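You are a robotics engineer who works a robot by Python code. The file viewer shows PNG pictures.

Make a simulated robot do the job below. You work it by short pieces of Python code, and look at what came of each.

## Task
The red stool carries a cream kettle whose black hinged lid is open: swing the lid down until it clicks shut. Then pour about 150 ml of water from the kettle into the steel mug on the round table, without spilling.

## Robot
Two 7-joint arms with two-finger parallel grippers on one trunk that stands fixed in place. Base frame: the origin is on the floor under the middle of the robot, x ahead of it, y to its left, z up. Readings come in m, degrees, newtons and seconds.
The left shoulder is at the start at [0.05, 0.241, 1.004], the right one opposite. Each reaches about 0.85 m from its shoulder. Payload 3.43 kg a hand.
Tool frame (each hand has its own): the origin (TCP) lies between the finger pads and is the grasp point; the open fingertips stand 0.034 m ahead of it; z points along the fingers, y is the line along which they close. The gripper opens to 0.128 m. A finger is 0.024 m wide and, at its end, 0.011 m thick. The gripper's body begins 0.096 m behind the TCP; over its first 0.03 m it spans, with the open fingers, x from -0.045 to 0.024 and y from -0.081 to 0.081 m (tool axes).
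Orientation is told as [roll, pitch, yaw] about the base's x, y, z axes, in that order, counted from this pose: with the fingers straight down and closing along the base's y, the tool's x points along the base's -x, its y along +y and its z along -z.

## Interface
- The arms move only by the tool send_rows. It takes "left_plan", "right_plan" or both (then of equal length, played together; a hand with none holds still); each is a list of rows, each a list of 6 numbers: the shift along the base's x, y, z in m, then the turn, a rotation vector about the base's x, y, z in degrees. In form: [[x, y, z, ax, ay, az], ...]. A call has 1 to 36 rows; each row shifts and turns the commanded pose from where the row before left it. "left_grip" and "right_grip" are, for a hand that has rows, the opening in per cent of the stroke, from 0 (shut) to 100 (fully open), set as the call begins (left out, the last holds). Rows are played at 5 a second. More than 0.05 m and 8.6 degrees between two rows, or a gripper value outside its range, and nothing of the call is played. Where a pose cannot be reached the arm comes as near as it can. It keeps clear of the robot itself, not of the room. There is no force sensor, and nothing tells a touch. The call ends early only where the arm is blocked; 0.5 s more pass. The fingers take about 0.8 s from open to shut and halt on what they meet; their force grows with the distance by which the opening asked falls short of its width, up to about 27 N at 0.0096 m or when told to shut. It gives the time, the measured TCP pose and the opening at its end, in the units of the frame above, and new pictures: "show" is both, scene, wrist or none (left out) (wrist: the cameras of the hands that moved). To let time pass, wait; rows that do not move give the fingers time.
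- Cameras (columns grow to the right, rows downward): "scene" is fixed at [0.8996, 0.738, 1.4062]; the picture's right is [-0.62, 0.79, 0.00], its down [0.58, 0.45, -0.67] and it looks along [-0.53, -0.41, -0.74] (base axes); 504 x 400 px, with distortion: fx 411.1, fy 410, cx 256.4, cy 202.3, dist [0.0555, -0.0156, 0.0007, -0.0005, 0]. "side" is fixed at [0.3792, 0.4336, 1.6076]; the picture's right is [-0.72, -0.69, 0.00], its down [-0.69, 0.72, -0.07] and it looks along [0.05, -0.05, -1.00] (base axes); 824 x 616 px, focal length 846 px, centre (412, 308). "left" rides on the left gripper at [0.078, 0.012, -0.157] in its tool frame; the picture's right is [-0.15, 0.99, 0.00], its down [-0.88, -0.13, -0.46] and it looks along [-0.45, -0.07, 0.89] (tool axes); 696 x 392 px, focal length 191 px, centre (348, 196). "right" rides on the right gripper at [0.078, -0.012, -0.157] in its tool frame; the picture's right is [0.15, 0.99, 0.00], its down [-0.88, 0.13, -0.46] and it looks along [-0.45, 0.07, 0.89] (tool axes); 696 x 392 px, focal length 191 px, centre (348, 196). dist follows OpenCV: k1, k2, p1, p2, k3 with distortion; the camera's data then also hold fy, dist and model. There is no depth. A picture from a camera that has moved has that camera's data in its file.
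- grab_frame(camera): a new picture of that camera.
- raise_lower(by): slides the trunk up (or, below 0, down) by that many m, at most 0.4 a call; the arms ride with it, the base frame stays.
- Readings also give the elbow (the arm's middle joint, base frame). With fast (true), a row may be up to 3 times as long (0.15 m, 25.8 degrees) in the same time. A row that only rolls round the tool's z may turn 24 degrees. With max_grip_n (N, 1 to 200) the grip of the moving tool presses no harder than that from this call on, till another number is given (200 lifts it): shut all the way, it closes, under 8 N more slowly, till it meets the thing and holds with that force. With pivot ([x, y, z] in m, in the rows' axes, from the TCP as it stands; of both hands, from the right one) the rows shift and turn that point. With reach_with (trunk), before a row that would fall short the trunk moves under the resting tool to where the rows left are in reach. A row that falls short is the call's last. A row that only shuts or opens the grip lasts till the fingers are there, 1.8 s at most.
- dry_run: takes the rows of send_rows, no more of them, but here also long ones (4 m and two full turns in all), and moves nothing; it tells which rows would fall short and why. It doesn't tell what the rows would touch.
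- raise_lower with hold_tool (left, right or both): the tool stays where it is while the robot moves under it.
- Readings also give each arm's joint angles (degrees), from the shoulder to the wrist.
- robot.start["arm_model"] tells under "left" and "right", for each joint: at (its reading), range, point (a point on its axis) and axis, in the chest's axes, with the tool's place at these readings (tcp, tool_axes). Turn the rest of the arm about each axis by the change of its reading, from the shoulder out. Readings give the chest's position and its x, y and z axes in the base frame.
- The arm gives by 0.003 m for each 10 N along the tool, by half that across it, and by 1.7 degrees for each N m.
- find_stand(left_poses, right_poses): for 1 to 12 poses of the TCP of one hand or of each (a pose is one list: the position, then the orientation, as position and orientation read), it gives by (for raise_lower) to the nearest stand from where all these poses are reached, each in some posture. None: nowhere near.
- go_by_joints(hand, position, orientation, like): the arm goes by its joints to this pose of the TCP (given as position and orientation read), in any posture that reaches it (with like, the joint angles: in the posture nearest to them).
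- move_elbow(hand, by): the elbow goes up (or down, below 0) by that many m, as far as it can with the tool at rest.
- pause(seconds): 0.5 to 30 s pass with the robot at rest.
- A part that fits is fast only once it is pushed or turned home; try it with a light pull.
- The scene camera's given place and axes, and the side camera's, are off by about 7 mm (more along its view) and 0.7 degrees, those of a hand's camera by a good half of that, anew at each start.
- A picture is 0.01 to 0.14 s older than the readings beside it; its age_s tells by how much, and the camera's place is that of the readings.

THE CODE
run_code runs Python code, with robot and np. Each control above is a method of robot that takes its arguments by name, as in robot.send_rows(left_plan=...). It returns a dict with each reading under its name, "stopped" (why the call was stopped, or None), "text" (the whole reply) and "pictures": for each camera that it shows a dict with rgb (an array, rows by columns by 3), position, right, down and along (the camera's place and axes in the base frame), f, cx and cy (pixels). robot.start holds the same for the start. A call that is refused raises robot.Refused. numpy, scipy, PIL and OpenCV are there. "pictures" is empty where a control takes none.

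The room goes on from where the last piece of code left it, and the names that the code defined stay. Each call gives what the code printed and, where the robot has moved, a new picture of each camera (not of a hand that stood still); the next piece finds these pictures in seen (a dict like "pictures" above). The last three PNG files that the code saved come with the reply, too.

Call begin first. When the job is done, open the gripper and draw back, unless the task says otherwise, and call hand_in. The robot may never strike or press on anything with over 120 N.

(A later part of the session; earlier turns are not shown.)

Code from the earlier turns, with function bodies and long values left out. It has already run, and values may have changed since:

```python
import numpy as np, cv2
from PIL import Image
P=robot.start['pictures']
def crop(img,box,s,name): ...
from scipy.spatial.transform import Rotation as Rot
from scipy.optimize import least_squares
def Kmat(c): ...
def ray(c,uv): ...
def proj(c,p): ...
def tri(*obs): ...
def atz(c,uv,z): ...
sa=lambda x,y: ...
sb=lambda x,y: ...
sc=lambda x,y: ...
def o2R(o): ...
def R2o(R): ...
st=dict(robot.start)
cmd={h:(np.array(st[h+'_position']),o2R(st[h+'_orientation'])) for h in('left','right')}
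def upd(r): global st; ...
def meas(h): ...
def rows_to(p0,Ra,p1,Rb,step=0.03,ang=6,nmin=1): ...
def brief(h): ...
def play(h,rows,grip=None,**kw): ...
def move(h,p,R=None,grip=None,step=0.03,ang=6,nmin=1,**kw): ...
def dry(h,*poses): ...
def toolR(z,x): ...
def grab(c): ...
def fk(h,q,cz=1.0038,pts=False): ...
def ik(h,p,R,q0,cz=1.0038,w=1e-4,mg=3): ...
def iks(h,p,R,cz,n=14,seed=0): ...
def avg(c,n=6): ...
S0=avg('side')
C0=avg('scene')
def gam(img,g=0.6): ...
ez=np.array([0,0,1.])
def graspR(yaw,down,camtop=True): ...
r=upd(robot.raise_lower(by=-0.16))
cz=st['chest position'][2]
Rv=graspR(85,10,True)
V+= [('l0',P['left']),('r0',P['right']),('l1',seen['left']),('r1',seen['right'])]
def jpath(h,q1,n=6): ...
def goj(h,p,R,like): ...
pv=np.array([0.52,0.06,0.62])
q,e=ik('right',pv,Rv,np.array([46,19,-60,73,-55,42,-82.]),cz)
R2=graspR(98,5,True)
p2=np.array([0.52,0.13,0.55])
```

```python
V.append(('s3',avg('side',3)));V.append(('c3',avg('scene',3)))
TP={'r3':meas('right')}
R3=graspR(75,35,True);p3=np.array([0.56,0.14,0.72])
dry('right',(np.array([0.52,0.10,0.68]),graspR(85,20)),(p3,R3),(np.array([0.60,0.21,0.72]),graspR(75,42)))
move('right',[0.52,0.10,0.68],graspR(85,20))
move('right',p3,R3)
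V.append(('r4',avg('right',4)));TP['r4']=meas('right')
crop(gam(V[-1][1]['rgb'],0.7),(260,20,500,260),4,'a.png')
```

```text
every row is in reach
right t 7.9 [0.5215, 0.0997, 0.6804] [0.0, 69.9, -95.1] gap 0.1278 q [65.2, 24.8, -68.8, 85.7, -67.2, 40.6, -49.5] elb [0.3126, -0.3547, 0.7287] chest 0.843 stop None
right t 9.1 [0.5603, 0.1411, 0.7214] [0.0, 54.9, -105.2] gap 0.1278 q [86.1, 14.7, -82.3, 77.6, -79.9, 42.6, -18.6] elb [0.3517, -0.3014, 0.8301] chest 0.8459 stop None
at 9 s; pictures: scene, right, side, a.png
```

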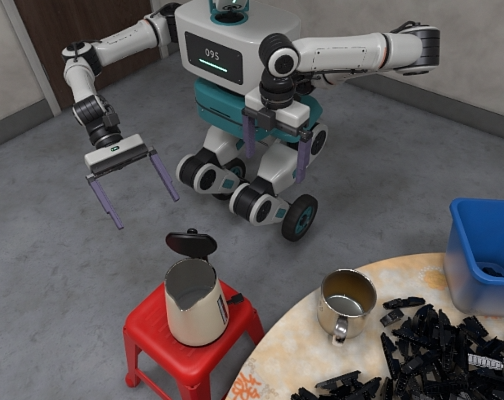

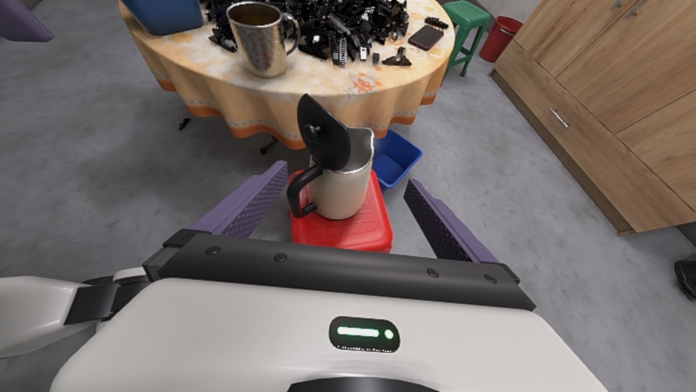

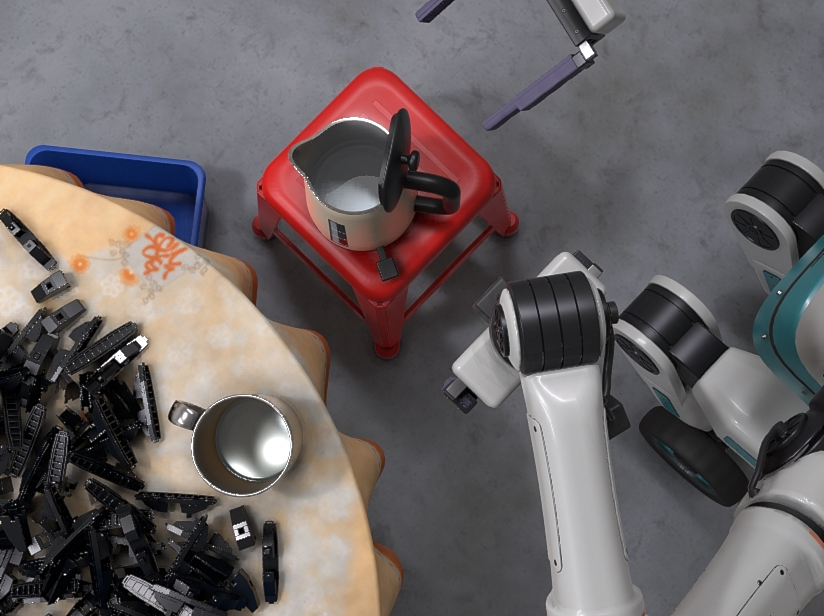

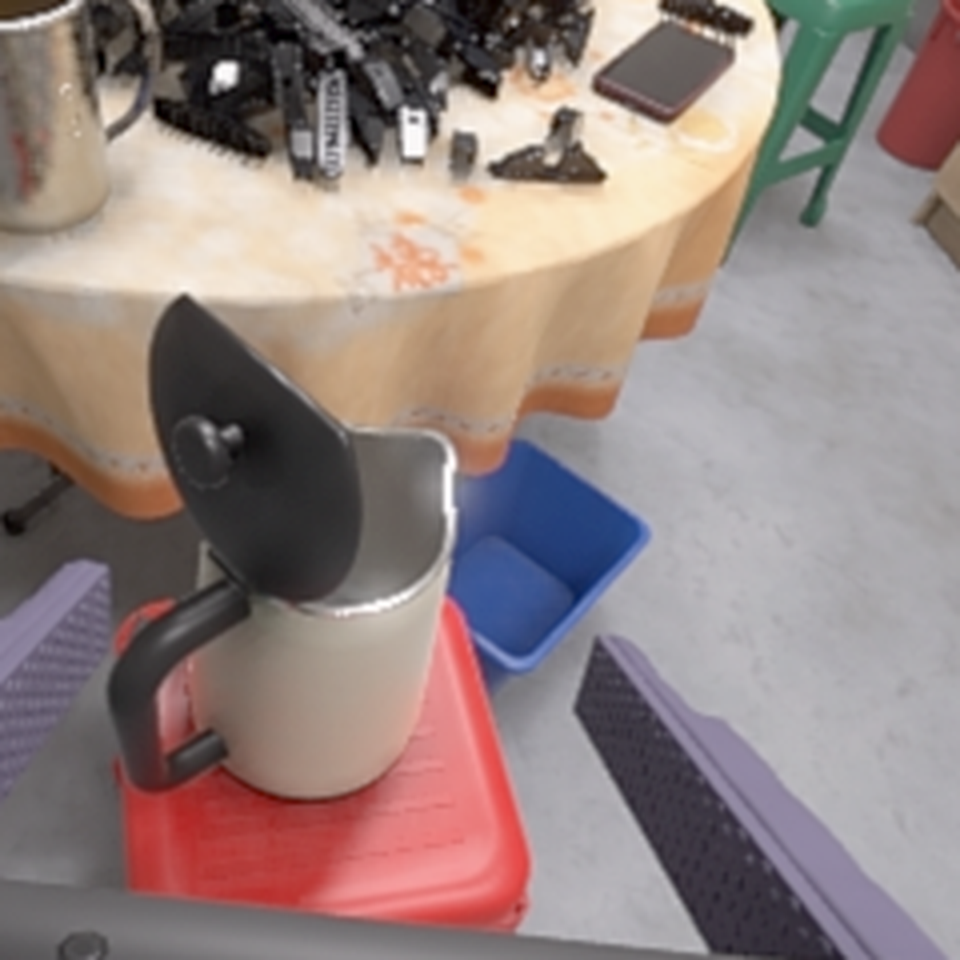

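```python
D=dict(V)
D['s4']=seen['side'];D['c4']=seen['scene']
def tips(pose,gap=0.1278):
    p,R=pose
    return np.array([p+R@np.array([0,s*(gap/2+0.0055),0.034]) for s in(-1,1)])
def show(c,box,s,name,pts=(),lines=(),g=0.7,grid=None):
    im=Image.fromarray(gam(c['rgb'],g)).crop(box);im=np.array(im.resize((int(im.width*s),int(im.height*s)),Image.BICUBIC))
    f=lambda q:(q+0.5-np.array(box[:2]))*s-0.5
    for L in lines:
        q=f(proj(c,np.array(L)));cv2.polylines(im,[(q*16).round().astype(np.int32)],False,(0,255,0),1,cv2.LINE_AA,4)
    for p in pts:
        q=f(proj(c,p))[0];cv2.drawMarker(im,tuple(map(int,q.round())),(255,255,0),cv2.MARKER_CROSS,14,1)
    Image.fromarray(im).save(name)
def px(box,s,x,y): return (box[0]+(x+.5)/s-.5,box[1]+(y+.5)/s-.5)
def fingerbox(pose,gap=0.1278):
    p,R=pose;Ls=[]
    for s in(-1,1):
        a=s*gap/2;b=s*(gap/2+0.011)
        Ls.append([p+R@np.array(w) for w in[(-.012,a,.034),(.012,a,.034),(.012,b,.034),(-.012,b,.034),(-.012,a,.034)]])
        Ls.append([p+R@np.array(w) for w in[(.012,a,.034),(.012,a,-.03)]])
        Ls.append([p+R@np.array(w) for w in[(-.012,a,.034),(-.012,a,-.03)]])
    return Ls
show(D['s3'],(410,60,590,200),6,'a.png',lines=fingerbox(TP['r3']))
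show(D['c3'],(120,195,210,275),10,'b.png',lines=fingerbox(TP['r3']))
show(D['r3'],(230,140,480,260),5,'c.png',lines=fingerbox(TP['r3']))
```

```text
at 9 s; pictures: a.png, b.png, c.png
```

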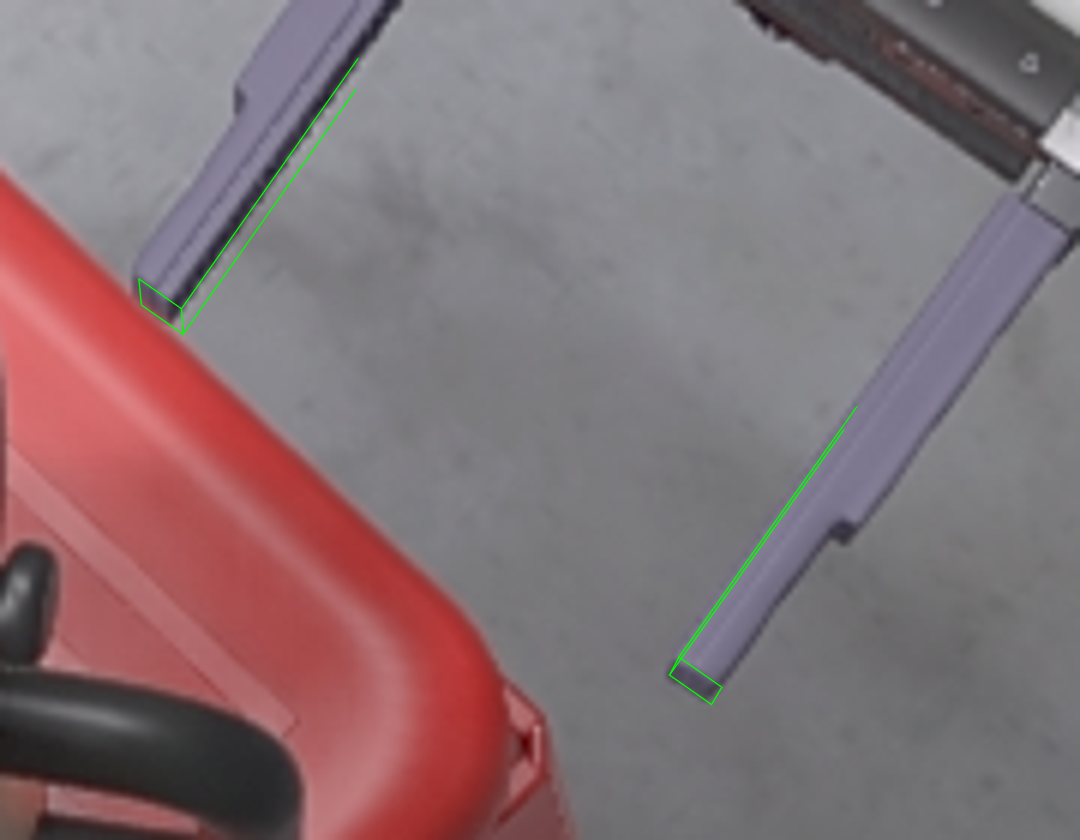

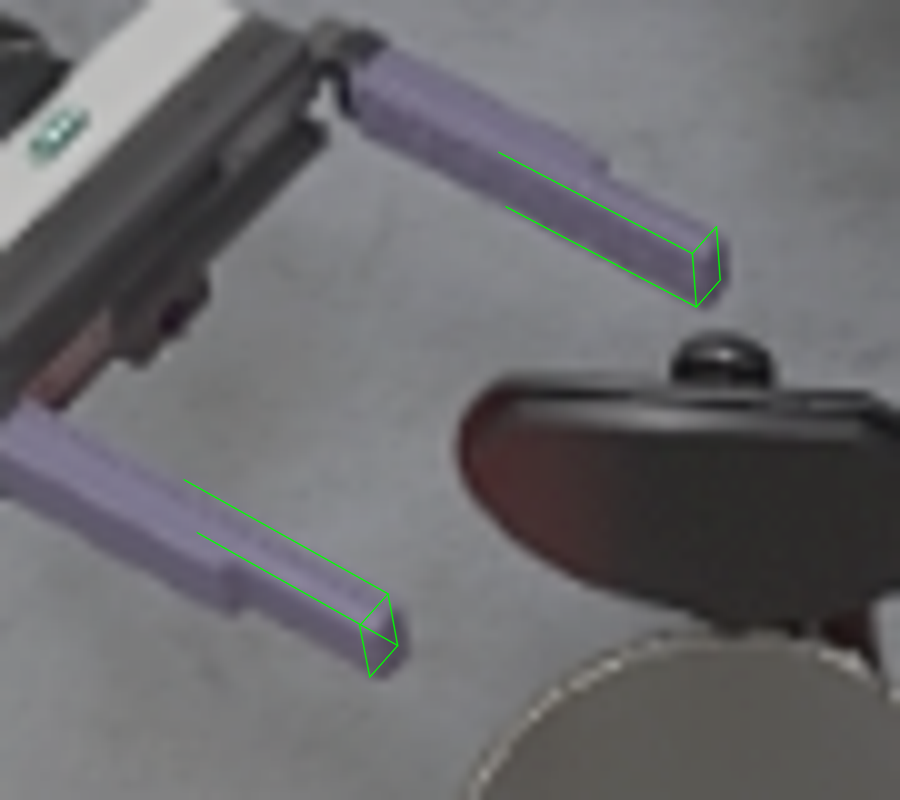

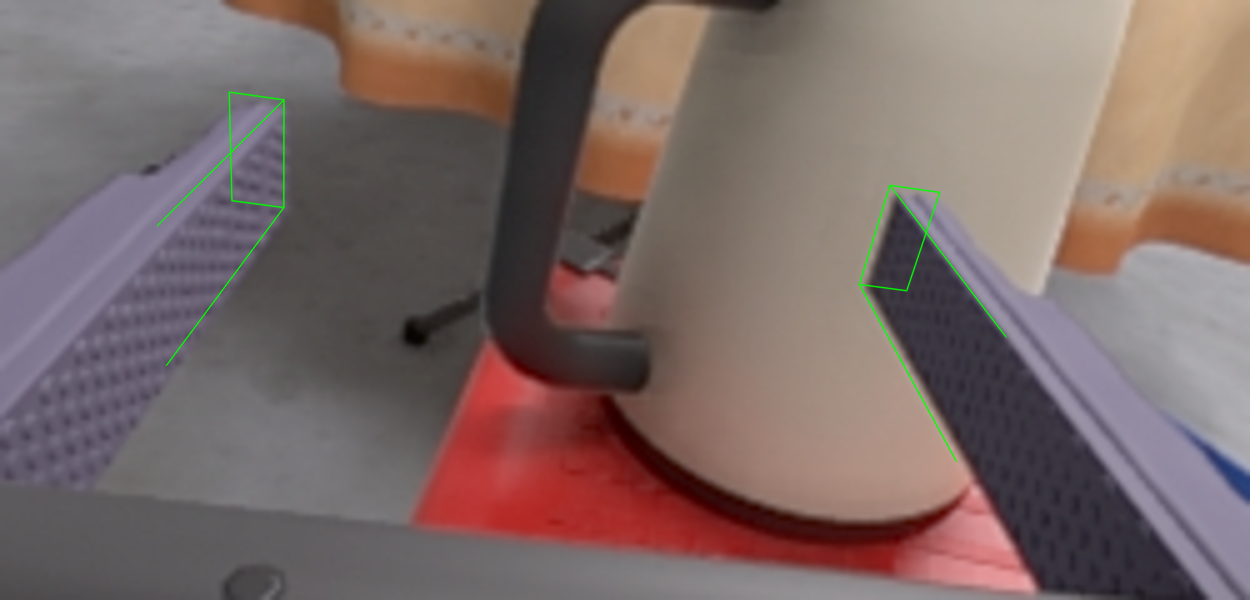

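```python
bS=(280,100,470,260);bC=(150,220,260,355);b3=(280,0,520,260);b4=(260,20,500,260)
pS=lambda x,y:px(bS,6,x,y);pC=lambda x,y:px(bC,8,x,y);p3_=lambda x,y:px(b3,4,x,y);p4_=lambda x,y:px(b4,4,x,y)
print('knob',tri((S0,pS(820,362)),(D['r3'],p3_(457,195)),(D['r4'],p4_(200,452))))
print('knob',tri((D['r2'],(349.5,87)),(D['r3'],p3_(457,195)),(D['r4'],p4_(200,452))))
print('lid corner -v',tri((S0,pS(705,80)),(D['r3'],p3_(665,85)),(D['r4'],p4_(345,425)),(C0,pC(165,103))))
print('lid corner +v',tri((S0,pS(610,505)),(D['r3'],p3_(470,120)),(D['r4'],p4_(185,296)),(C0,pC(455,115))))
print('spout',tri((S0,pS(62,322)),(D['r4'],p4_(445,437)),(C0,pC(270,727))))
# rim fit (outer edge, round part)
rimS=[pS(*w) for w in[(440,101),(520,112),(600,153),(650,195),(360,114),(310,138),(430,690),(520,675),(590,632),(350,675),(280,642),(220,590)]]
rimC=[pC(*w) for w in[(118,500),(135,420),(190,355),(260,315),(330,302),(440,325),(500,375),(532,450),(525,530),(480,590),(125,555)]]
rim4=[p4_(*w) for w in[(300,608),(340,614),(390,603),(430,572),(452,530)]]
rim3=[p3_(*w) for w in[(480,515),(540,532),(600,545),(660,550)]]
def rimres(x):
    o=[]
    for c,L in((S0,rimS),(C0,rimC),(D['r4'],rim4)):
        for w in L:
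            p=atz(c,w,x[2]);o.append(np.hypot(*(p[:2]-x[:2]))-x[3])
    return o
s=least_squares(rimres,[0.5976,0.3093,0.597,0.059]);print(s.x,np.array(s.fun)*1000)
for c,L in((S0,rimS),(C0,rimC)):
    for z in(0.595,0.60,0.605):
        pts=np.array([atz(c,w,z)[:2] for w in L]);s=least_squares(lambda x:np.hypot(*(pts-x[:2]).T)-x[2],[.6,.3,.06]);print(z,s.x)
```

```text
knob (array([0.5354, 0.2642, 0.6748]), [0.0009, 0.0006, 0.0009])
knob (array([0.5322, 0.2657, 0.676 ]), [0.0062, 0.0035, 0.0029])
lid corner -v (array([0.5798, 0.2474, 0.7012]), [0.0036, 0.0011, 0.0002, 0.0032])
lid corner +v (array([0.5358, 0.3137, 0.7007]), [0.0051, 0.0014, 0.0018, 0.0038])
spout (array([0.6627, 0.3506, 0.5949]), [0.0033, 0.0013, 0.0033])
[0.5972 0.3075 0.5952 0.0595] [ 3.3598  2.622   0.6851 -0.2448  3.426   2.6729 -1.4171 -2.7444 -5.2938
 -1.1035 -0.5102  0.0557 -4.5313 -2.401  -1.0876  0.3934  0.6548  0.8796
  1.0952  2.1333  3.7061  1.9341 -3.8712  2.3386  2.37    0.2214 -2.8558
 -2.4871]
0.595 [0.6012 0.3076 0.0596]
0.6 [0.6001 0.3083 0.0593]
0.605 [0.599  0.3089 0.059 ]
0.595 [0.5947 0.3092 0.0592]
0.6 [0.5966 0.3119 0.0588]
0.605 [0.5985 0.3145 0.0585]
at 9 s; pictures: none, as the robot has not moved
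```

```python
show(D['s4'],(400,0,600,150),5,'a.png',lines=fingerbox(TP['r4']))
show(D['c4'],(100,120,330,240),5,'b.png',lines=fingerbox(TP['r4'])+fingerbox(meas('left')))
show(D['r4'],(200,0,460,110),5,'c.png')
```

```text
at 9 s; pictures: a.png, b.png, c.png
```

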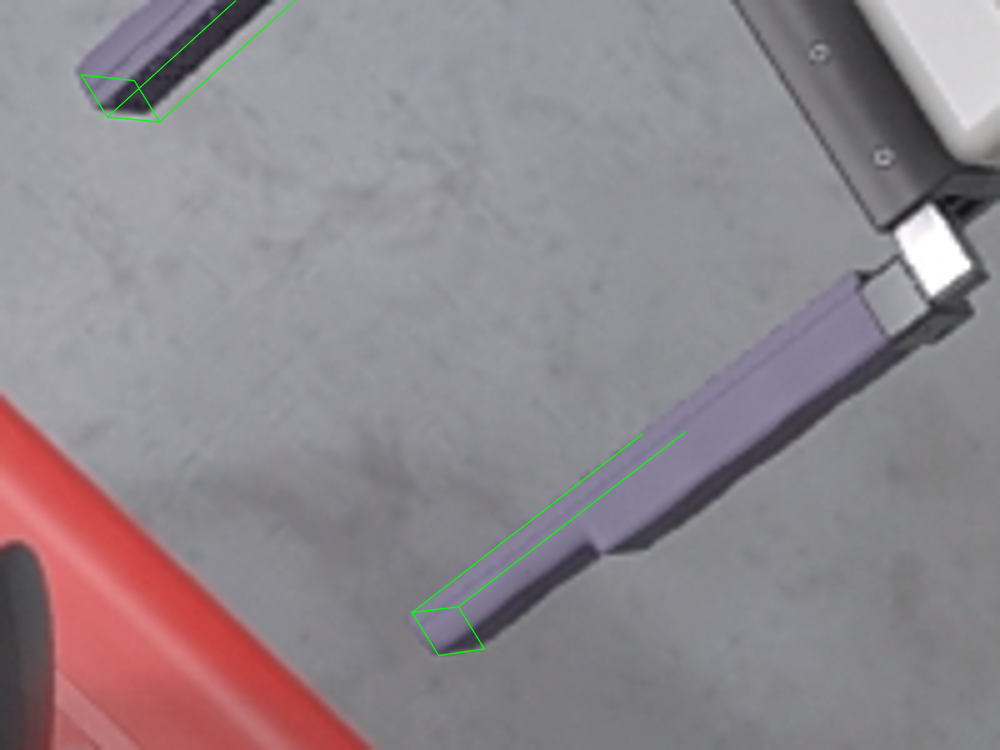

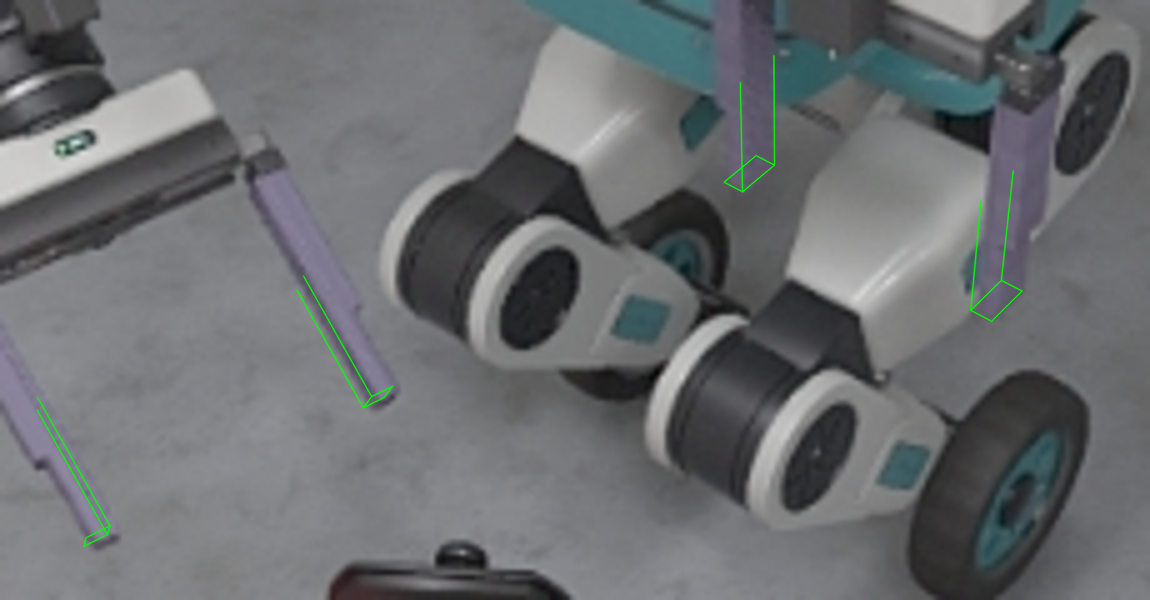

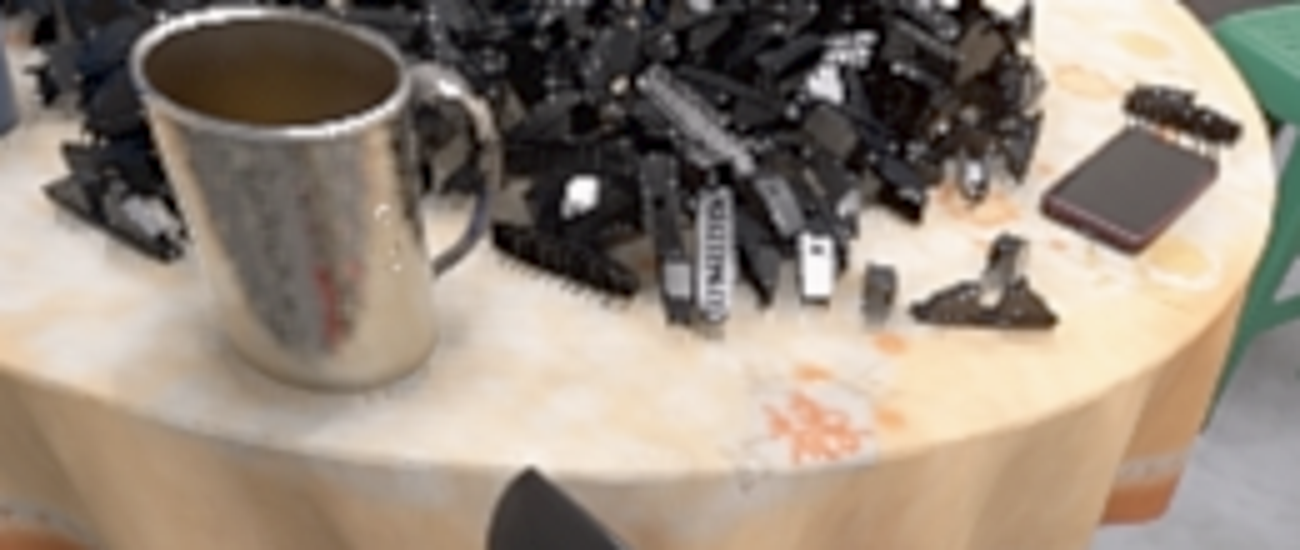

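```python
def corr(c,e):
    o=dict(c);M=np.array([c['right'],c['down'],c['along']]).T
    U,_,Wt=np.linalg.svd(M);M=U@Wt
    o['position']=np.array(c['position'])+M@e[:3];M2=M@Rot.from_rotvec(e[3:6]).as_matrix()
    o['right'],o['down'],o['along']=M2.T;return o
bs3=(410,60);bc3=(120,195);br3=(230,140)
t3=tips(TP['r3']);t4=tips(TP['r4']);tl=tips(meas('left'),0.1282)
def near(c,T,uv): return T[np.argmin(np.linalg.norm(proj(c,T)-uv,axis=1))]
ctl=[('S',px(bs3,6,155,298),t3),('S',px(bs3,6,696,682),t3),('C',px(bc3,10,712,273),t3),('C',px(bc3,10,386,641),t3),
('S',px((400,0),5,114,92),t4),('S',px((400,0),5,445,630),t4),('C',px((100,120),5,383,398),t4),('C',px((100,120),5,103,539),t4),('C',px((100,120),5,754,173),tl),('C',px((100,120),5,1002,298),tl)]
p,R=TP['r3'];TT=np.array([p+R@np.array([a,b*0.0639,0.034]) for a in(-.0115,.0115) for b in(-1,1)])
ctl+=[('r3',px(br3,5,*w),TT) for w in[(283,104),(283,212),(894,190),(866,288)]]
base={'S':S0,'C':C0,'r2':D['r2'],'r3':D['r3'],'r4':D['r4']}
ctl=[(k,np.array(uv),near(base[k],T,uv)) for k,uv,T in ctl]
pm=lambda x,y:px((200,0),5,x,y)
feats={'knob':[('S',pS(820,362)),('r3',p3_(457,195)),('r4',p4_(200,452))],
'lc1':[('r3',p3_(665,85)),('r4',p4_(345,425)),('C',pC(165,103))],
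'lc2':[('r3',p3_(470,120)),('r4',p4_(185,296)),('C',pC(455,115))],
'spout':[('S',pS(62,322)),('r4',p4_(445,437)),('C',pC(270,727))],
'plug':[('S',pS(0,0) and px((250,60),4,552,838)),('C',pC(700,625))],
'o1':[('S',(130,275)),('r4',pm(812,372))],'o2':[('S',(80,264)),('r4',pm(888,342))],'o3':[('S',(131,233)),('r4',pm(888,417))]}
mugS=[px((150,370),5,*w) for w in[(210,380),(460,126),(706,375),(460,628),(285,200),(635,200),(285,555),(632,555)]]
mugC=[px((110,210),4,*w) for w in[(847,315),(940,239),(1063,345),(975,425),(880,258),(1025,268),(880,392),(1040,402)]]
mug4=[pm(*w) for w in[(137,58),(245,11),(410,82),(300,132),(200,116),(350,27)]]
botS=[pS(*w) for w in[(165,620),(215,750),(300,845),(400,895),(490,906),(580,893),(700,835),(790,720)]]
botC=[pC(*w) for w in[(150,860),(200,945),(280,995),(370,1010),(470,990),(560,925),(620,830)]]
bot3=[p3_(*w) for w in[(292,875),(340,922),(410,962),(490,977),(560,960)]]
bot4=[p4_(*w) for w in[(240,778),(310,796),(370,780),(410,735)]]
circ={'rim':[('S',rimS),('C',rimC),('r4',rim4)],'mug':[('S',mugS),('C',mugC),('r4',mug4)],'bot':[('S',botS),('C',botC),('r3',bot3),('r4',bot4)]}
th=np.linspace(0,2*np.pi,721)
def circle(x,y,z,r): return np.c_[x+r*np.cos(th),y+r*np.sin(th),z+0*th]
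def pdist(Q,uv):
    i=np.argmin(np.linalg.norm(Q[:-1]-uv,axis=1));t=Q[i+1]-Q[i-1 if i else -2];t/=np.linalg.norm(t);d=uv-Q[i];return t[0]*d[1]-t[1]*d[0]
def cams(x): return {'S':corr(S0,x[0:6]),'C':corr(C0,x[6:12]),**{k:corr(base[k],x[12:18]) for k in('r2','r3','r4')}}
fn=list(feats)
def res(x):
    cs=cams(x);o=[]
    o+=list(x[:18]/np.array(([.005,.005,.008]+[.008]*3)*2+[.003]*3+[.005]*3))
    for k,uv,T in ctl:o+=list((proj(cs[k],T)[0]-uv)/0.6)
    for i,f in enumerate(fn):
        for k,uv in feats[f]:o+=list((proj(cs[k],x[28+3*i:31+3*i])[0]-uv)/0.8)
    cc={'rim':x[18:22],'bot':[x[18],x[19],x[22],x[23]],'mug':x[24:28]}
    for n,L in circ.items():
        for k,pts in L:
            Q=proj(cs[k],circle(*cc[n]));o+=[pdist(Q,np.array(w))/0.5 for w in pts]
    return np.array(o)
x0=np.r_[np.zeros(18),.597,.308,.597,.0595,.44,.076,.454,.624,.677,.055,np.concatenate([tri(*[(base[k],uv) for k,uv in feats[f]])[0] for f in fn])]
s=least_squares(res,x0,loss='soft_l1',x_scale=0.003,diff_step=None);X=s.x
print(X[:18].reshape(3,6));print('kettle',X[18:24],'mug',X[24:28]);print(dict(zip(fn,X[28:].reshape(-1,3))));print(s.fun.round(1))
E={'side':X[0:6],'scene':X[6:12],'right':X[12:18],'left':np.zeros(6)};CS=cams(X)
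```

```text
[[ 0.0034 -0.0023  0.0131 -0.0006 -0.0006 -0.0053]
 [-0.006   0.0028 -0.0004  0.0027  0.0035  0.0058]
 [-0.0027 -0.0002  0.0008  0.0037  0.01    0.0003]]
kettle [0.5972 0.3064 0.5969 0.0588 0.4178 0.0776] mug [0.4529 0.6185 0.6701 0.0537]
{'knob': array([0.5346, 0.2634, 0.6754]), 'lc1': array([0.579 , 0.2478, 0.7015]), 'lc2': array([0.5347, 0.3116, 0.7008]), 'spout': array([0.6621, 0.3486, 0.5967]), 'plug': array([0.4978, 0.3557, 0.4257]), 'o1': array([0.7039, 0.5893, 0.5662]), 'o2': array([0.758 , 0.6228, 0.5646]), 'o3': array([0.7404, 0.5524, 0.5645])}
[ 0.7 -0.5  1.6 -0.1 -0.1 -0.7 -1.2  0.6 -0.   0.3  0.4  0.7 -0.9 -0.1
  0.3  0.7  2.   0.1  0.2  0.5 -0.4 -0.1  0.4 -0.4  0.7 -0.   0.7 -2.3
  0.1 -1.  -0.   0.1 -0.  -0.1 -0.4 -0.1  0.   0.1  0.6  0.4  0.3 -0.9
 -0.7  0.5 -1.3 -0.5 -0.7  0.2  0.  -0.5 -0.2  1.5  0.5 -0.2 -0.6  0.3
  0.5  0.7  0.3 -0.1 -0.7  0.1 -0.2  0.6 -0.5 -0.  -0.5  0.3 -0.2 -0.4
  0.  -0.2  0.3  0.   0.1  0.1  0.3 -0.   0.1  0.1  0.3 -0.   0.1  0.2
  0.7 -0.   1.6  1.4 -0.3 -0.7  1.  -0.6  0.8 -0.4 -4.   0.2 -0.1 -0.5
 -1.1  0.3  0.6  0.9  0.4 -0.4 -0.8  0.1  1.9  0.9 -0.5  1.3  1.4 -0.4
 -3.1 -1.6  0.3  0.3 -0.1  0.6  0.2 -0.4 -0.7  0.7 -0.1 -0.5 -0.5 -1.4
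 -1.2  1.   0.7 -0.5 -0.   0.1  0.7  0.4 -0.3  0.1 -0.2 -1.2  0.1  0.8
  0.2 -0.2  0.6 -0.2  0.5  0.1 -0.2  0.1  0.6 -0.1  0.2 -0.9 -2.1  0.1
  0.8  0.4  0.3 -0.5 -0.4 -0.7]
at 9 s; pictures: none, as the robot has not moved
```

```python
kc=np.array([X[18],X[19],0]);sp=X[37:40];kn=X[28:31]
print(np.degrees(np.arctan2(*(sp-kc)[1::-1])),np.degrees(np.arctan2(*(kc-kn)[1::-1])),np.linalg.norm((sp-kc)[:2]))
yk=np.radians(34);u=np.array([np.cos(yk),np.sin(yk),0]);v=np.array([-np.sin(yk),np.cos(yk),0])
def rect(c,o,a,b,ar,br,name,s=3500,g=0.7,tick=0.02):
    A=np.arange(ar[0],ar[1],1/s);B=np.arange(br[1],br[0],-1/s)
    AA,BB=np.meshgrid(A,B);pts=o+AA.reshape(-1,1)*a+BB.reshape(-1,1)*b
    q=proj(c,pts).astype(np.float32).reshape(*AA.shape,2)
    im=cv2.remap(gam(c['rgb'],g),q[...,0],q[...,1],cv2.INTER_CUBIC)
    ov=im.copy()
    for t in np.arange(np.ceil(ar[0]/tick),ar[1]/tick)*tick:
        x=int((t-ar[0])*s);cv2.line(ov,(x,0),(x,len(B)),(0,255,0),1);cv2.putText(im,'%d'%round(t*1000),(x+2,12),0,0.45,(255,255,0),1);cv2.putText(ov,'%d'%round(t*1000),(x+2,12),0,0.45,(255,255,0),1)
    for t in np.arange(np.ceil(br[0]/tick),br[1]/tick)*tick:
        y=int((br[1]-t)*s);cv2.line(ov,(0,y),(len(A),y),(0,255,0),1);cv2.putText(im,'%d'%round(t*1000),(2,y-2),0,0.45,(255,255,0),1);cv2.putText(ov,'%d'%round(t*1000),(2,y-2),0,0.45,(255,255,0),1)
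    im=(0.65*im+0.35*ov).astype(np.uint8)
    if name:Image.fromarray(im).save(name)
    return im
rect(CS['r3'],kc,u,ez,(-0.18,0.12),(0.40,0.72),'a.png')
rect(CS['r4'],kc,u,ez,(-0.18,0.12),(0.40,0.72),'b.png')
rect(CS['S'],kc+ez*0.56,u,v,(-0.18,0.12),(-0.1,0.1),'c.png')
```

```text
33.045538935978904 34.47191715796145 0.07733657812336618
at 9 s; pictures: a.png, b.png, c.png
```

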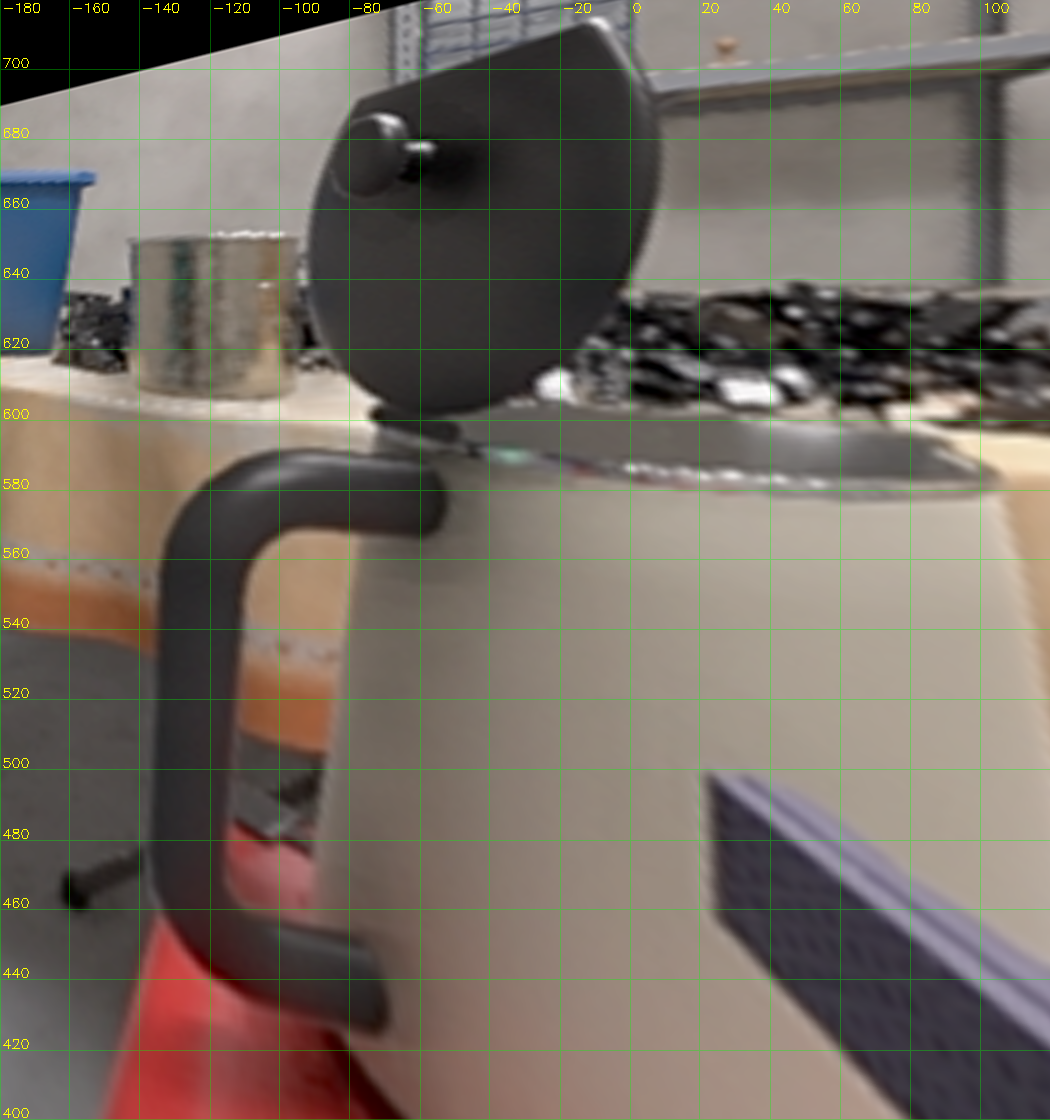

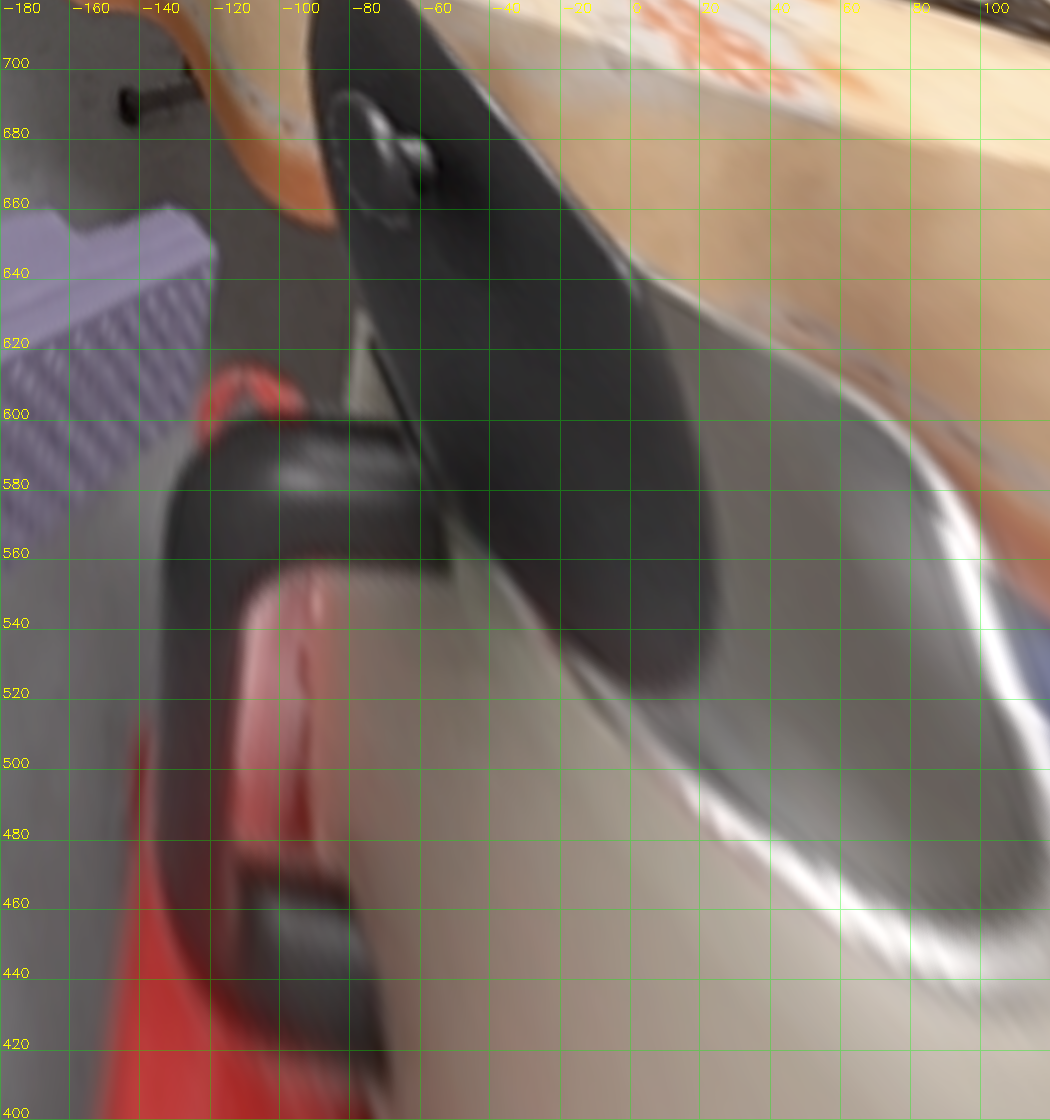

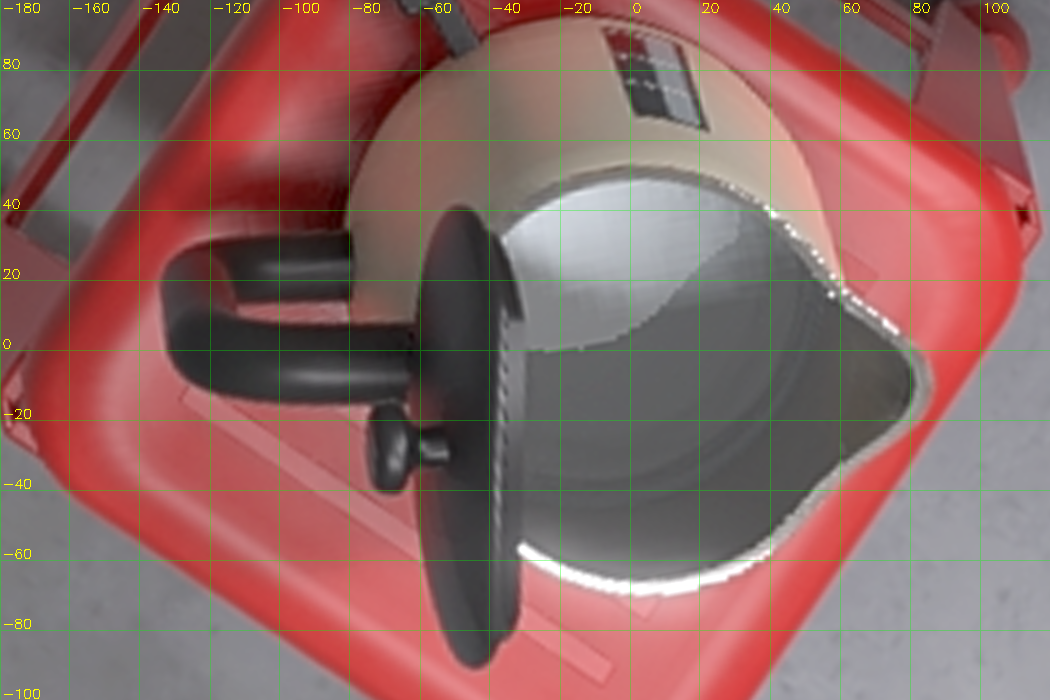

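```python
def stretch(c,box,s,name,lo,hi,lines=(),ch=None):
    a=c['rgb'].astype(float)
    if ch=='br': a=np.repeat((a[...,2]-a[...,0])[...,None],3,2)
    a=np.clip((a-lo)/(hi-lo),0,1)*255
    cc=dict(c);cc['rgb']=a.astype(np.uint8);show(cc,box,s,name,lines=lines,g=1)
print(S0['rgb'][140:170:2,350],C0['rgb'][280:305:2,193])
prof=[(0.597,0.0588),(0.42,0.0776)]
L=[circle(kc[0],kc[1],z,r) for z,r in prof]
stretch(CS['S'],(280,105,420,255),7,'a.png',35,100,L)
stretch(CS['C'],(155,250,240,355),10,'b.png',40,90,L)
show(CS['r3'],(320,100,480,260),6,'c.png',lines=L)
```

```text
[[55 55 57]
 [58 58 59]
 [54 54 55]
 [55 55 56]
 [61 61 62]
 [59 60 61]
 [60 61 62]
 [60 60 61]
 [62 62 64]
 [63 64 65]
 [63 64 65]
 [64 64 65]
 [64 64 65]
 [64 64 65]
 [64 64 66]] [[58 56 53]
 [58 57 54]
 [57 55 53]
 [56 57 56]
 [57 58 58]
 [51 52 52]
 [58 58 58]
 [61 61 62]
 [64 64 64]
 [65 65 65]
 [66 65 65]
 [66 65 64]
 [62 58 52]]
at 9 s; pictures: a.png, b.png, c.png
```

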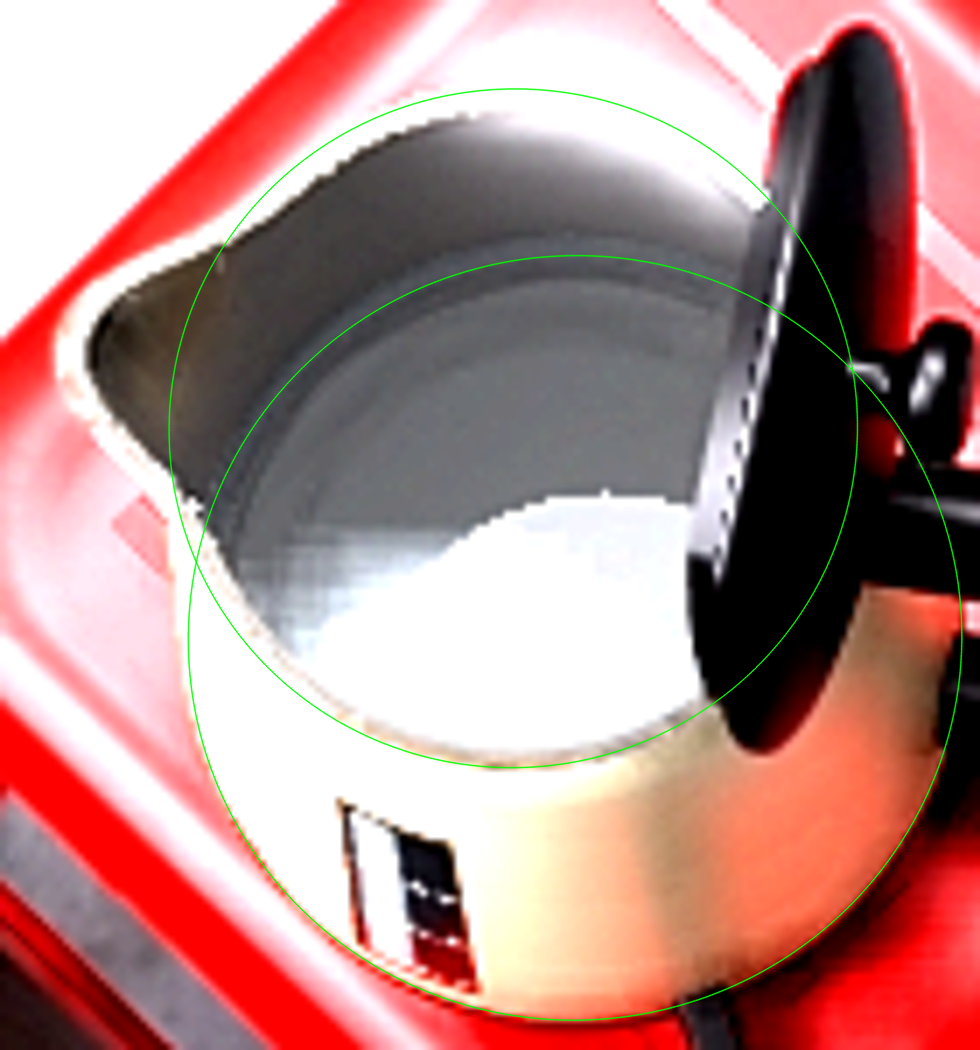

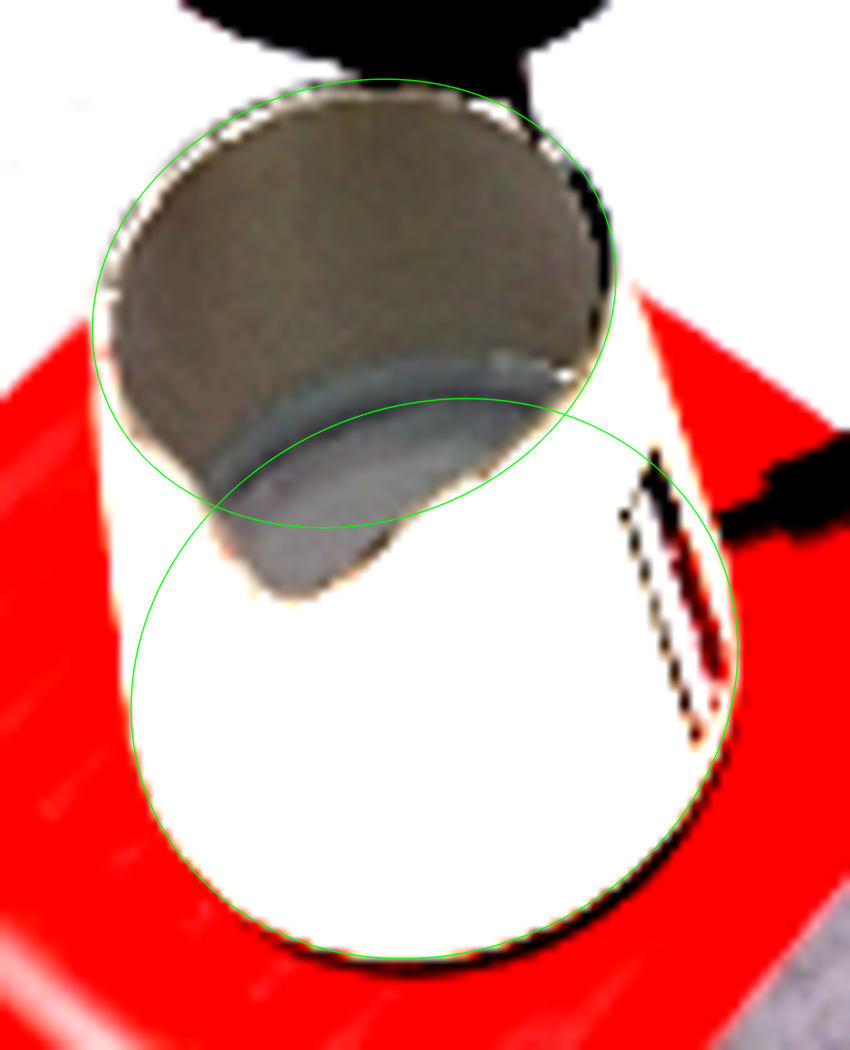

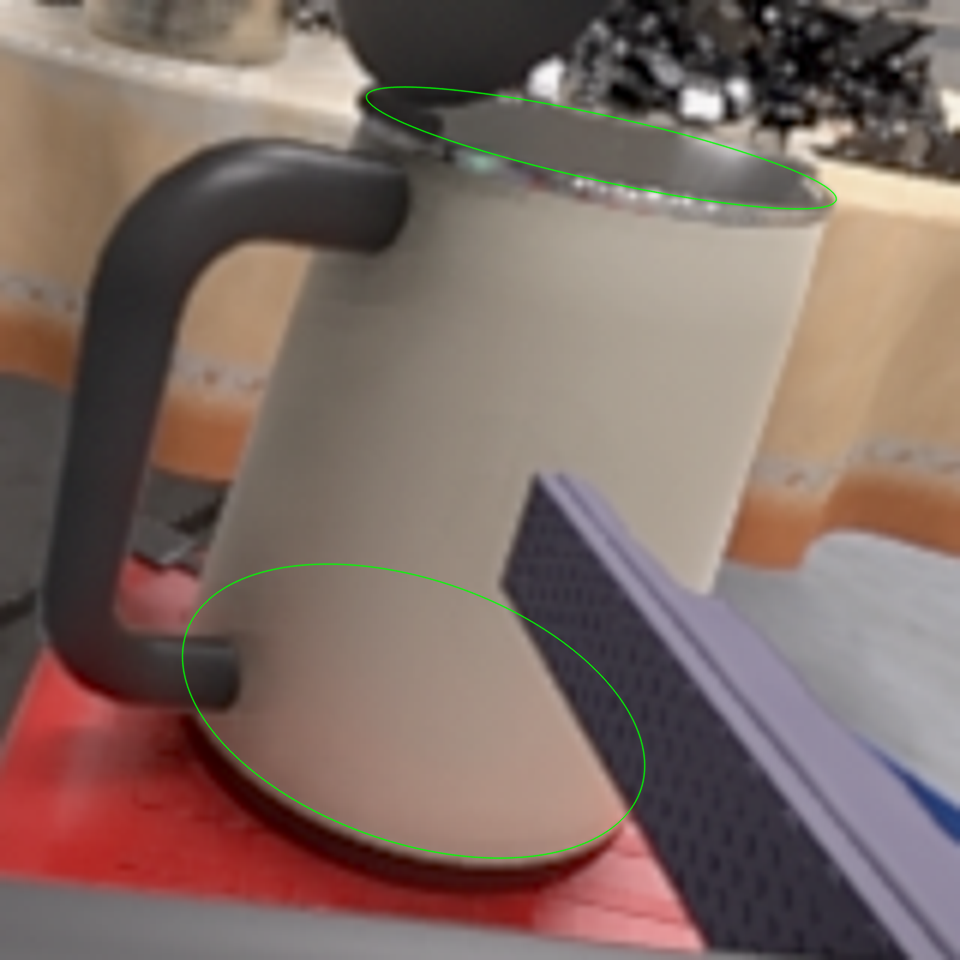

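```python
def rz(c,pts,zs,cen):
    return np.array([[np.hypot(*(atz(c,w,z)[:2]-cen[:2])) for z in zs] for w in pts])*1000
qa=lambda x,y:px((280,105),7,x,y);qb=lambda x,y:px((155,250),10,x,y);qc=lambda x,y:px((320,100),6,x,y)
zs=np.array([0.415,0.42,0.425,0.43,0.44,0.45,0.46,0.47]);np.set_printoptions(precision=1,linewidth=150)
print(zs*1000)
print('water S',rz(CS['S'],[qa(*w) for w in[(560,233),(650,238),(440,252),(340,315),(270,390),(230,465)]],zs,kc))
print('floor S',rz(CS['S'],[qa(*w) for w in[(570,280),(660,287),(460,300),(370,350),(295,430),(250,520)]],zs,kc))
print('water C',rz(CS['C'],[qb(*w) for w in[(450,352),(520,357),(370,365),(290,402),(220,462)]],zs,kc))
print('floor C',rz(CS['C'],[qb(*w) for w in[(460,410),(390,418),(320,447),(260,490)]],zs,kc))
zs=np.arange(0.41,0.6,0.015);print(zs*1000)
print('sil r3 L',rz(CS['r3'],[qc(*w) for w in[(358,130),(303,280),(275,360),(243,460),(205,580),(192,720),(270,800),(380,850),(500,866)]],zs,kc).min(0))
print('sil r3 R',rz(CS['r3'],[qc(*w) for w in[(822,240),(800,300),(770,400),(745,490),(715,585),(615,825),(560,855)]],zs,kc).min(0))
print('sil C L',rz(CS['C'],[qb(*w) for w in[(90,325),(95,430),(105,530),(118,630),(128,720),(150,810),(220,900),(400,960)]],zs,kc).min(0))
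print('sil C R',rz(CS['C'],[qb(*w) for w in[(637,290),(668,370),(700,460),(730,570),(740,650),(720,760),(640,870)]],zs,kc).min(0))
np.set_printoptions(precision=4)
```

```text
[415. 420. 425. 430. 440. 450. 460. 470.]
water S [[83.6 82.2 80.8 79.4 76.7 73.9 71.2 68.4]
 [83.8 82.5 81.2 79.9 77.3 74.7 72.2 69.6]
 [84.3 82.9 81.5 80.1 77.2 74.4 71.6 68.7]
 [82.1 80.8 79.4 78.1 75.4 72.7 70.1 67.4]
 [80.5 79.3 78.1 76.8 74.4 72.1 69.7 67.4]
 [78.7 77.6 76.6 75.5 73.5 71.4 69.4 67.5]]
floor S [[73.8 72.5 71.2 69.8 67.2 64.5 61.9 59.2]
 [74.3 73.1 71.8 70.6 68.2 65.7 63.3 60.9]
 [73.7 72.3 70.9 69.5 66.8 64.1 61.3 58.6]
 [72.7 71.4 70.1 68.8 66.2 63.6 61.  58.4]
 [71.4 70.2 69.1 67.9 65.7 63.4 61.2 59.1]
 [70.3 69.4 68.5 67.6 65.8 64.1 62.4 60.8]]
water C [[95.1 92.1 89.  85.9 79.8 73.7 67.7 61.7]
 [94.2 91.4 88.5 85.6 80.  74.4 68.9 63.6]
 [95.1 91.9 88.8 85.6 79.3 73.1 66.8 60.5]
 [93.  89.9 86.9 83.8 77.8 71.8 65.8 59.9]
 [89.1 86.4 83.6 80.9 75.6 70.4 65.3 60.5]]
floor C [[76.9 74.  71.  68.1 62.2 56.4 50.7 45.1]
 [77.3 74.2 71.1 68.1 62.  55.9 49.8 43.7]
 [76.1 73.1 70.2 67.2 61.3 55.4 49.6 43.9]
 [74.8 72.  69.3 66.7 61.4 56.4 51.5 46.9]]
[410. 425. 440. 455. 470. 485. 500. 515. 530. 545. 560. 575. 590.]
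sil r3 L [ 71.1  81.6  75.   76.4  81.9  71.1  74.2  70.5  70.5  64.8  79.2 104.4  59.7]
sil r3 R [ 72.4  79.6  88.4 100.8  90.7  74.8  72.3  71.8  70.6  65.   77.6  61.5  61.4]
sil C L [73.7 77.7 76.4 75.4 73.1 71.9 71.6 69.  67.7 66.7 64.2 62.9 60.6]
sil C R [75.1 78.5 77.6 77.6 75.5 73.8 73.1 70.3 68.5 66.9 64.3 63.1 63.3]
at 9 s; pictures: none, as the robot has not moved
```

```python
pz=np.array([0.423,0.428,0.455,0.47,0.50,0.53,0.56,0.575,0.597]);pr=np.array([0.0715,0.0742,0.073,0.0712,0.0685,0.0647,0.061,0.059,0.056])
g=0.0015;GU,GV,GZ=np.meshgrid(np.arange(-.08,.08,g),np.arange(-.08,.08,g)+g/2,np.arange(.423+g/2,.597,g),indexing='ij')
def cav(hs):
    ang=np.arctan2(GV,GU);b=0.018*np.clip((GZ-(0.597-hs))/hs,0,1)**1.5*np.exp(-(ang/0.33)**2)
    m=np.hypot(GU,GV)<np.interp(GZ,pz,pr)+b;return GU[m],GZ[m]
U_,Z_=cav(0.05);print('full',len(U_)*g**3*1e6,'water',(Z_<0.450).sum()*g**3*1e6)
zz=np.linspace(.5,.597,50);uu=np.interp(zz,pz,pr)+0.018*np.clip((zz-0.547)/0.05,0,1)**1.5
for t in range(56,96,3):
    T=np.radians(t);hgt=lambda a,b:-a*np.sin(T)+b*np.cos(T)
    H=hgt(U_,Z_);print(t,round((H<hgt(uu[-1],zz[-1])).sum()*g**3*1e6),round((H<hgt(uu,zz).max()).sum()*g**3*1e6),round((H<hgt(0.056,0.597)).sum()*g**3*1e6))
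```

```text
full 2449.6121249999997 water 458.969625
56 1008 1008 1355
59 866 866 1218
62 732 732 1082
65 607 607 951
68 491 491 825
71 385 389 706
74 289 305 592
77 203 235 484
80 130 175 386
83 71 126 294
86 26 85 210
89 2 53 135
92 0 27 72
95 0 11 25
at 9 s; pictures: none, as the robot has not moved
```

```python
move('right',[0.55,0.0,0.68],graspR(85,15))
mug=X[24:27].copy()
def camtool(c,pose):
    p,R=pose;return R.T@(np.array(c['position'])-p),R.T@np.array([c['right'],c['down'],c['along']]).T
CT={'left':camtool(P['left'],(np.array(robot.start['left_position']),o2R(robot.start['left_orientation']))),'right':camtool(D['r3'],TP['r3'])}
def mugview(az,ang,dist,pix=(590,150)):
    a=np.radians(az);hh=np.array([np.cos(a),np.sin(a),0]);A=np.radians(ang)
    dw=hh*np.sin(A)-ez*np.cos(A);nw=hh*np.cos(A)+ez*np.sin(A)
    tgt=np.array([mug[0],mug[1],0.58])+0.05*hh
    dc=np.array([(pix[0]-348)/191.2,(pix[1]-196)/191.2,1]);dc/=np.linalg.norm(dc)
    nc=np.array([1.,0,0]);nc-=dc*(nc@dc);nc/=np.linalg.norm(nc)
    Rc=np.c_[dw,nw,np.cross(dw,nw)]@np.c_[dc,nc,np.cross(dc,nc)].T
    R=Rc@CT['left'][1].T;return tgt-dist*dw-R@CT['left'][0],R
pm1,Rm1=mugview(45,36,0.30);print(pm1,R2o(Rm1),Rm1[:,2])
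box=np.array([[a,b,c] for a in(-.045,.024) for b in(-.1,.1) for c in(-.096,-.15)]+[[0,0,.034]]);print(pm1+box@Rm1.T)
dry('left',(pm1+[0,0,0.08],Rm1),(pm1,Rm1))
```

```text
right t 10.6 [0.5496, 0.0003, 0.679] [0.9, 74.9, -93.7] gap 0.1278 q [58.4, 33.3, -58.9, 80.2, -53.2, 51.7, -68.7] elb [0.2853, -0.3972, 0.713] chest 0.8459 stop None
[0.3596 0.4687 0.6578] [-13.1475  15.1027 -40.0571] [-0.3406 -0.0108 -0.9402]
[[0.3674 0.3635 0.7583]
 [0.3858 0.364  0.8091]
 [0.4837 0.5201 0.7144]
 [0.5021 0.5207 0.7651]
 [0.3164 0.4063 0.7763]
 [0.3348 0.4069 0.827 ]
 [0.4327 0.563  0.7323]
 [0.4511 0.5636 0.7831]
 [0.348  0.4683 0.6258]]
left hand would fall short: row 1, 2 (row 1: joint 7 at its end (1 is at the shoulder); short by 0.066 m and 19.0 degrees; another posture of the arm reaches the last pose; with reach_with the robot looks for a place from which the rows are in reach)
at 11 s; pictures: scene, right, side
```

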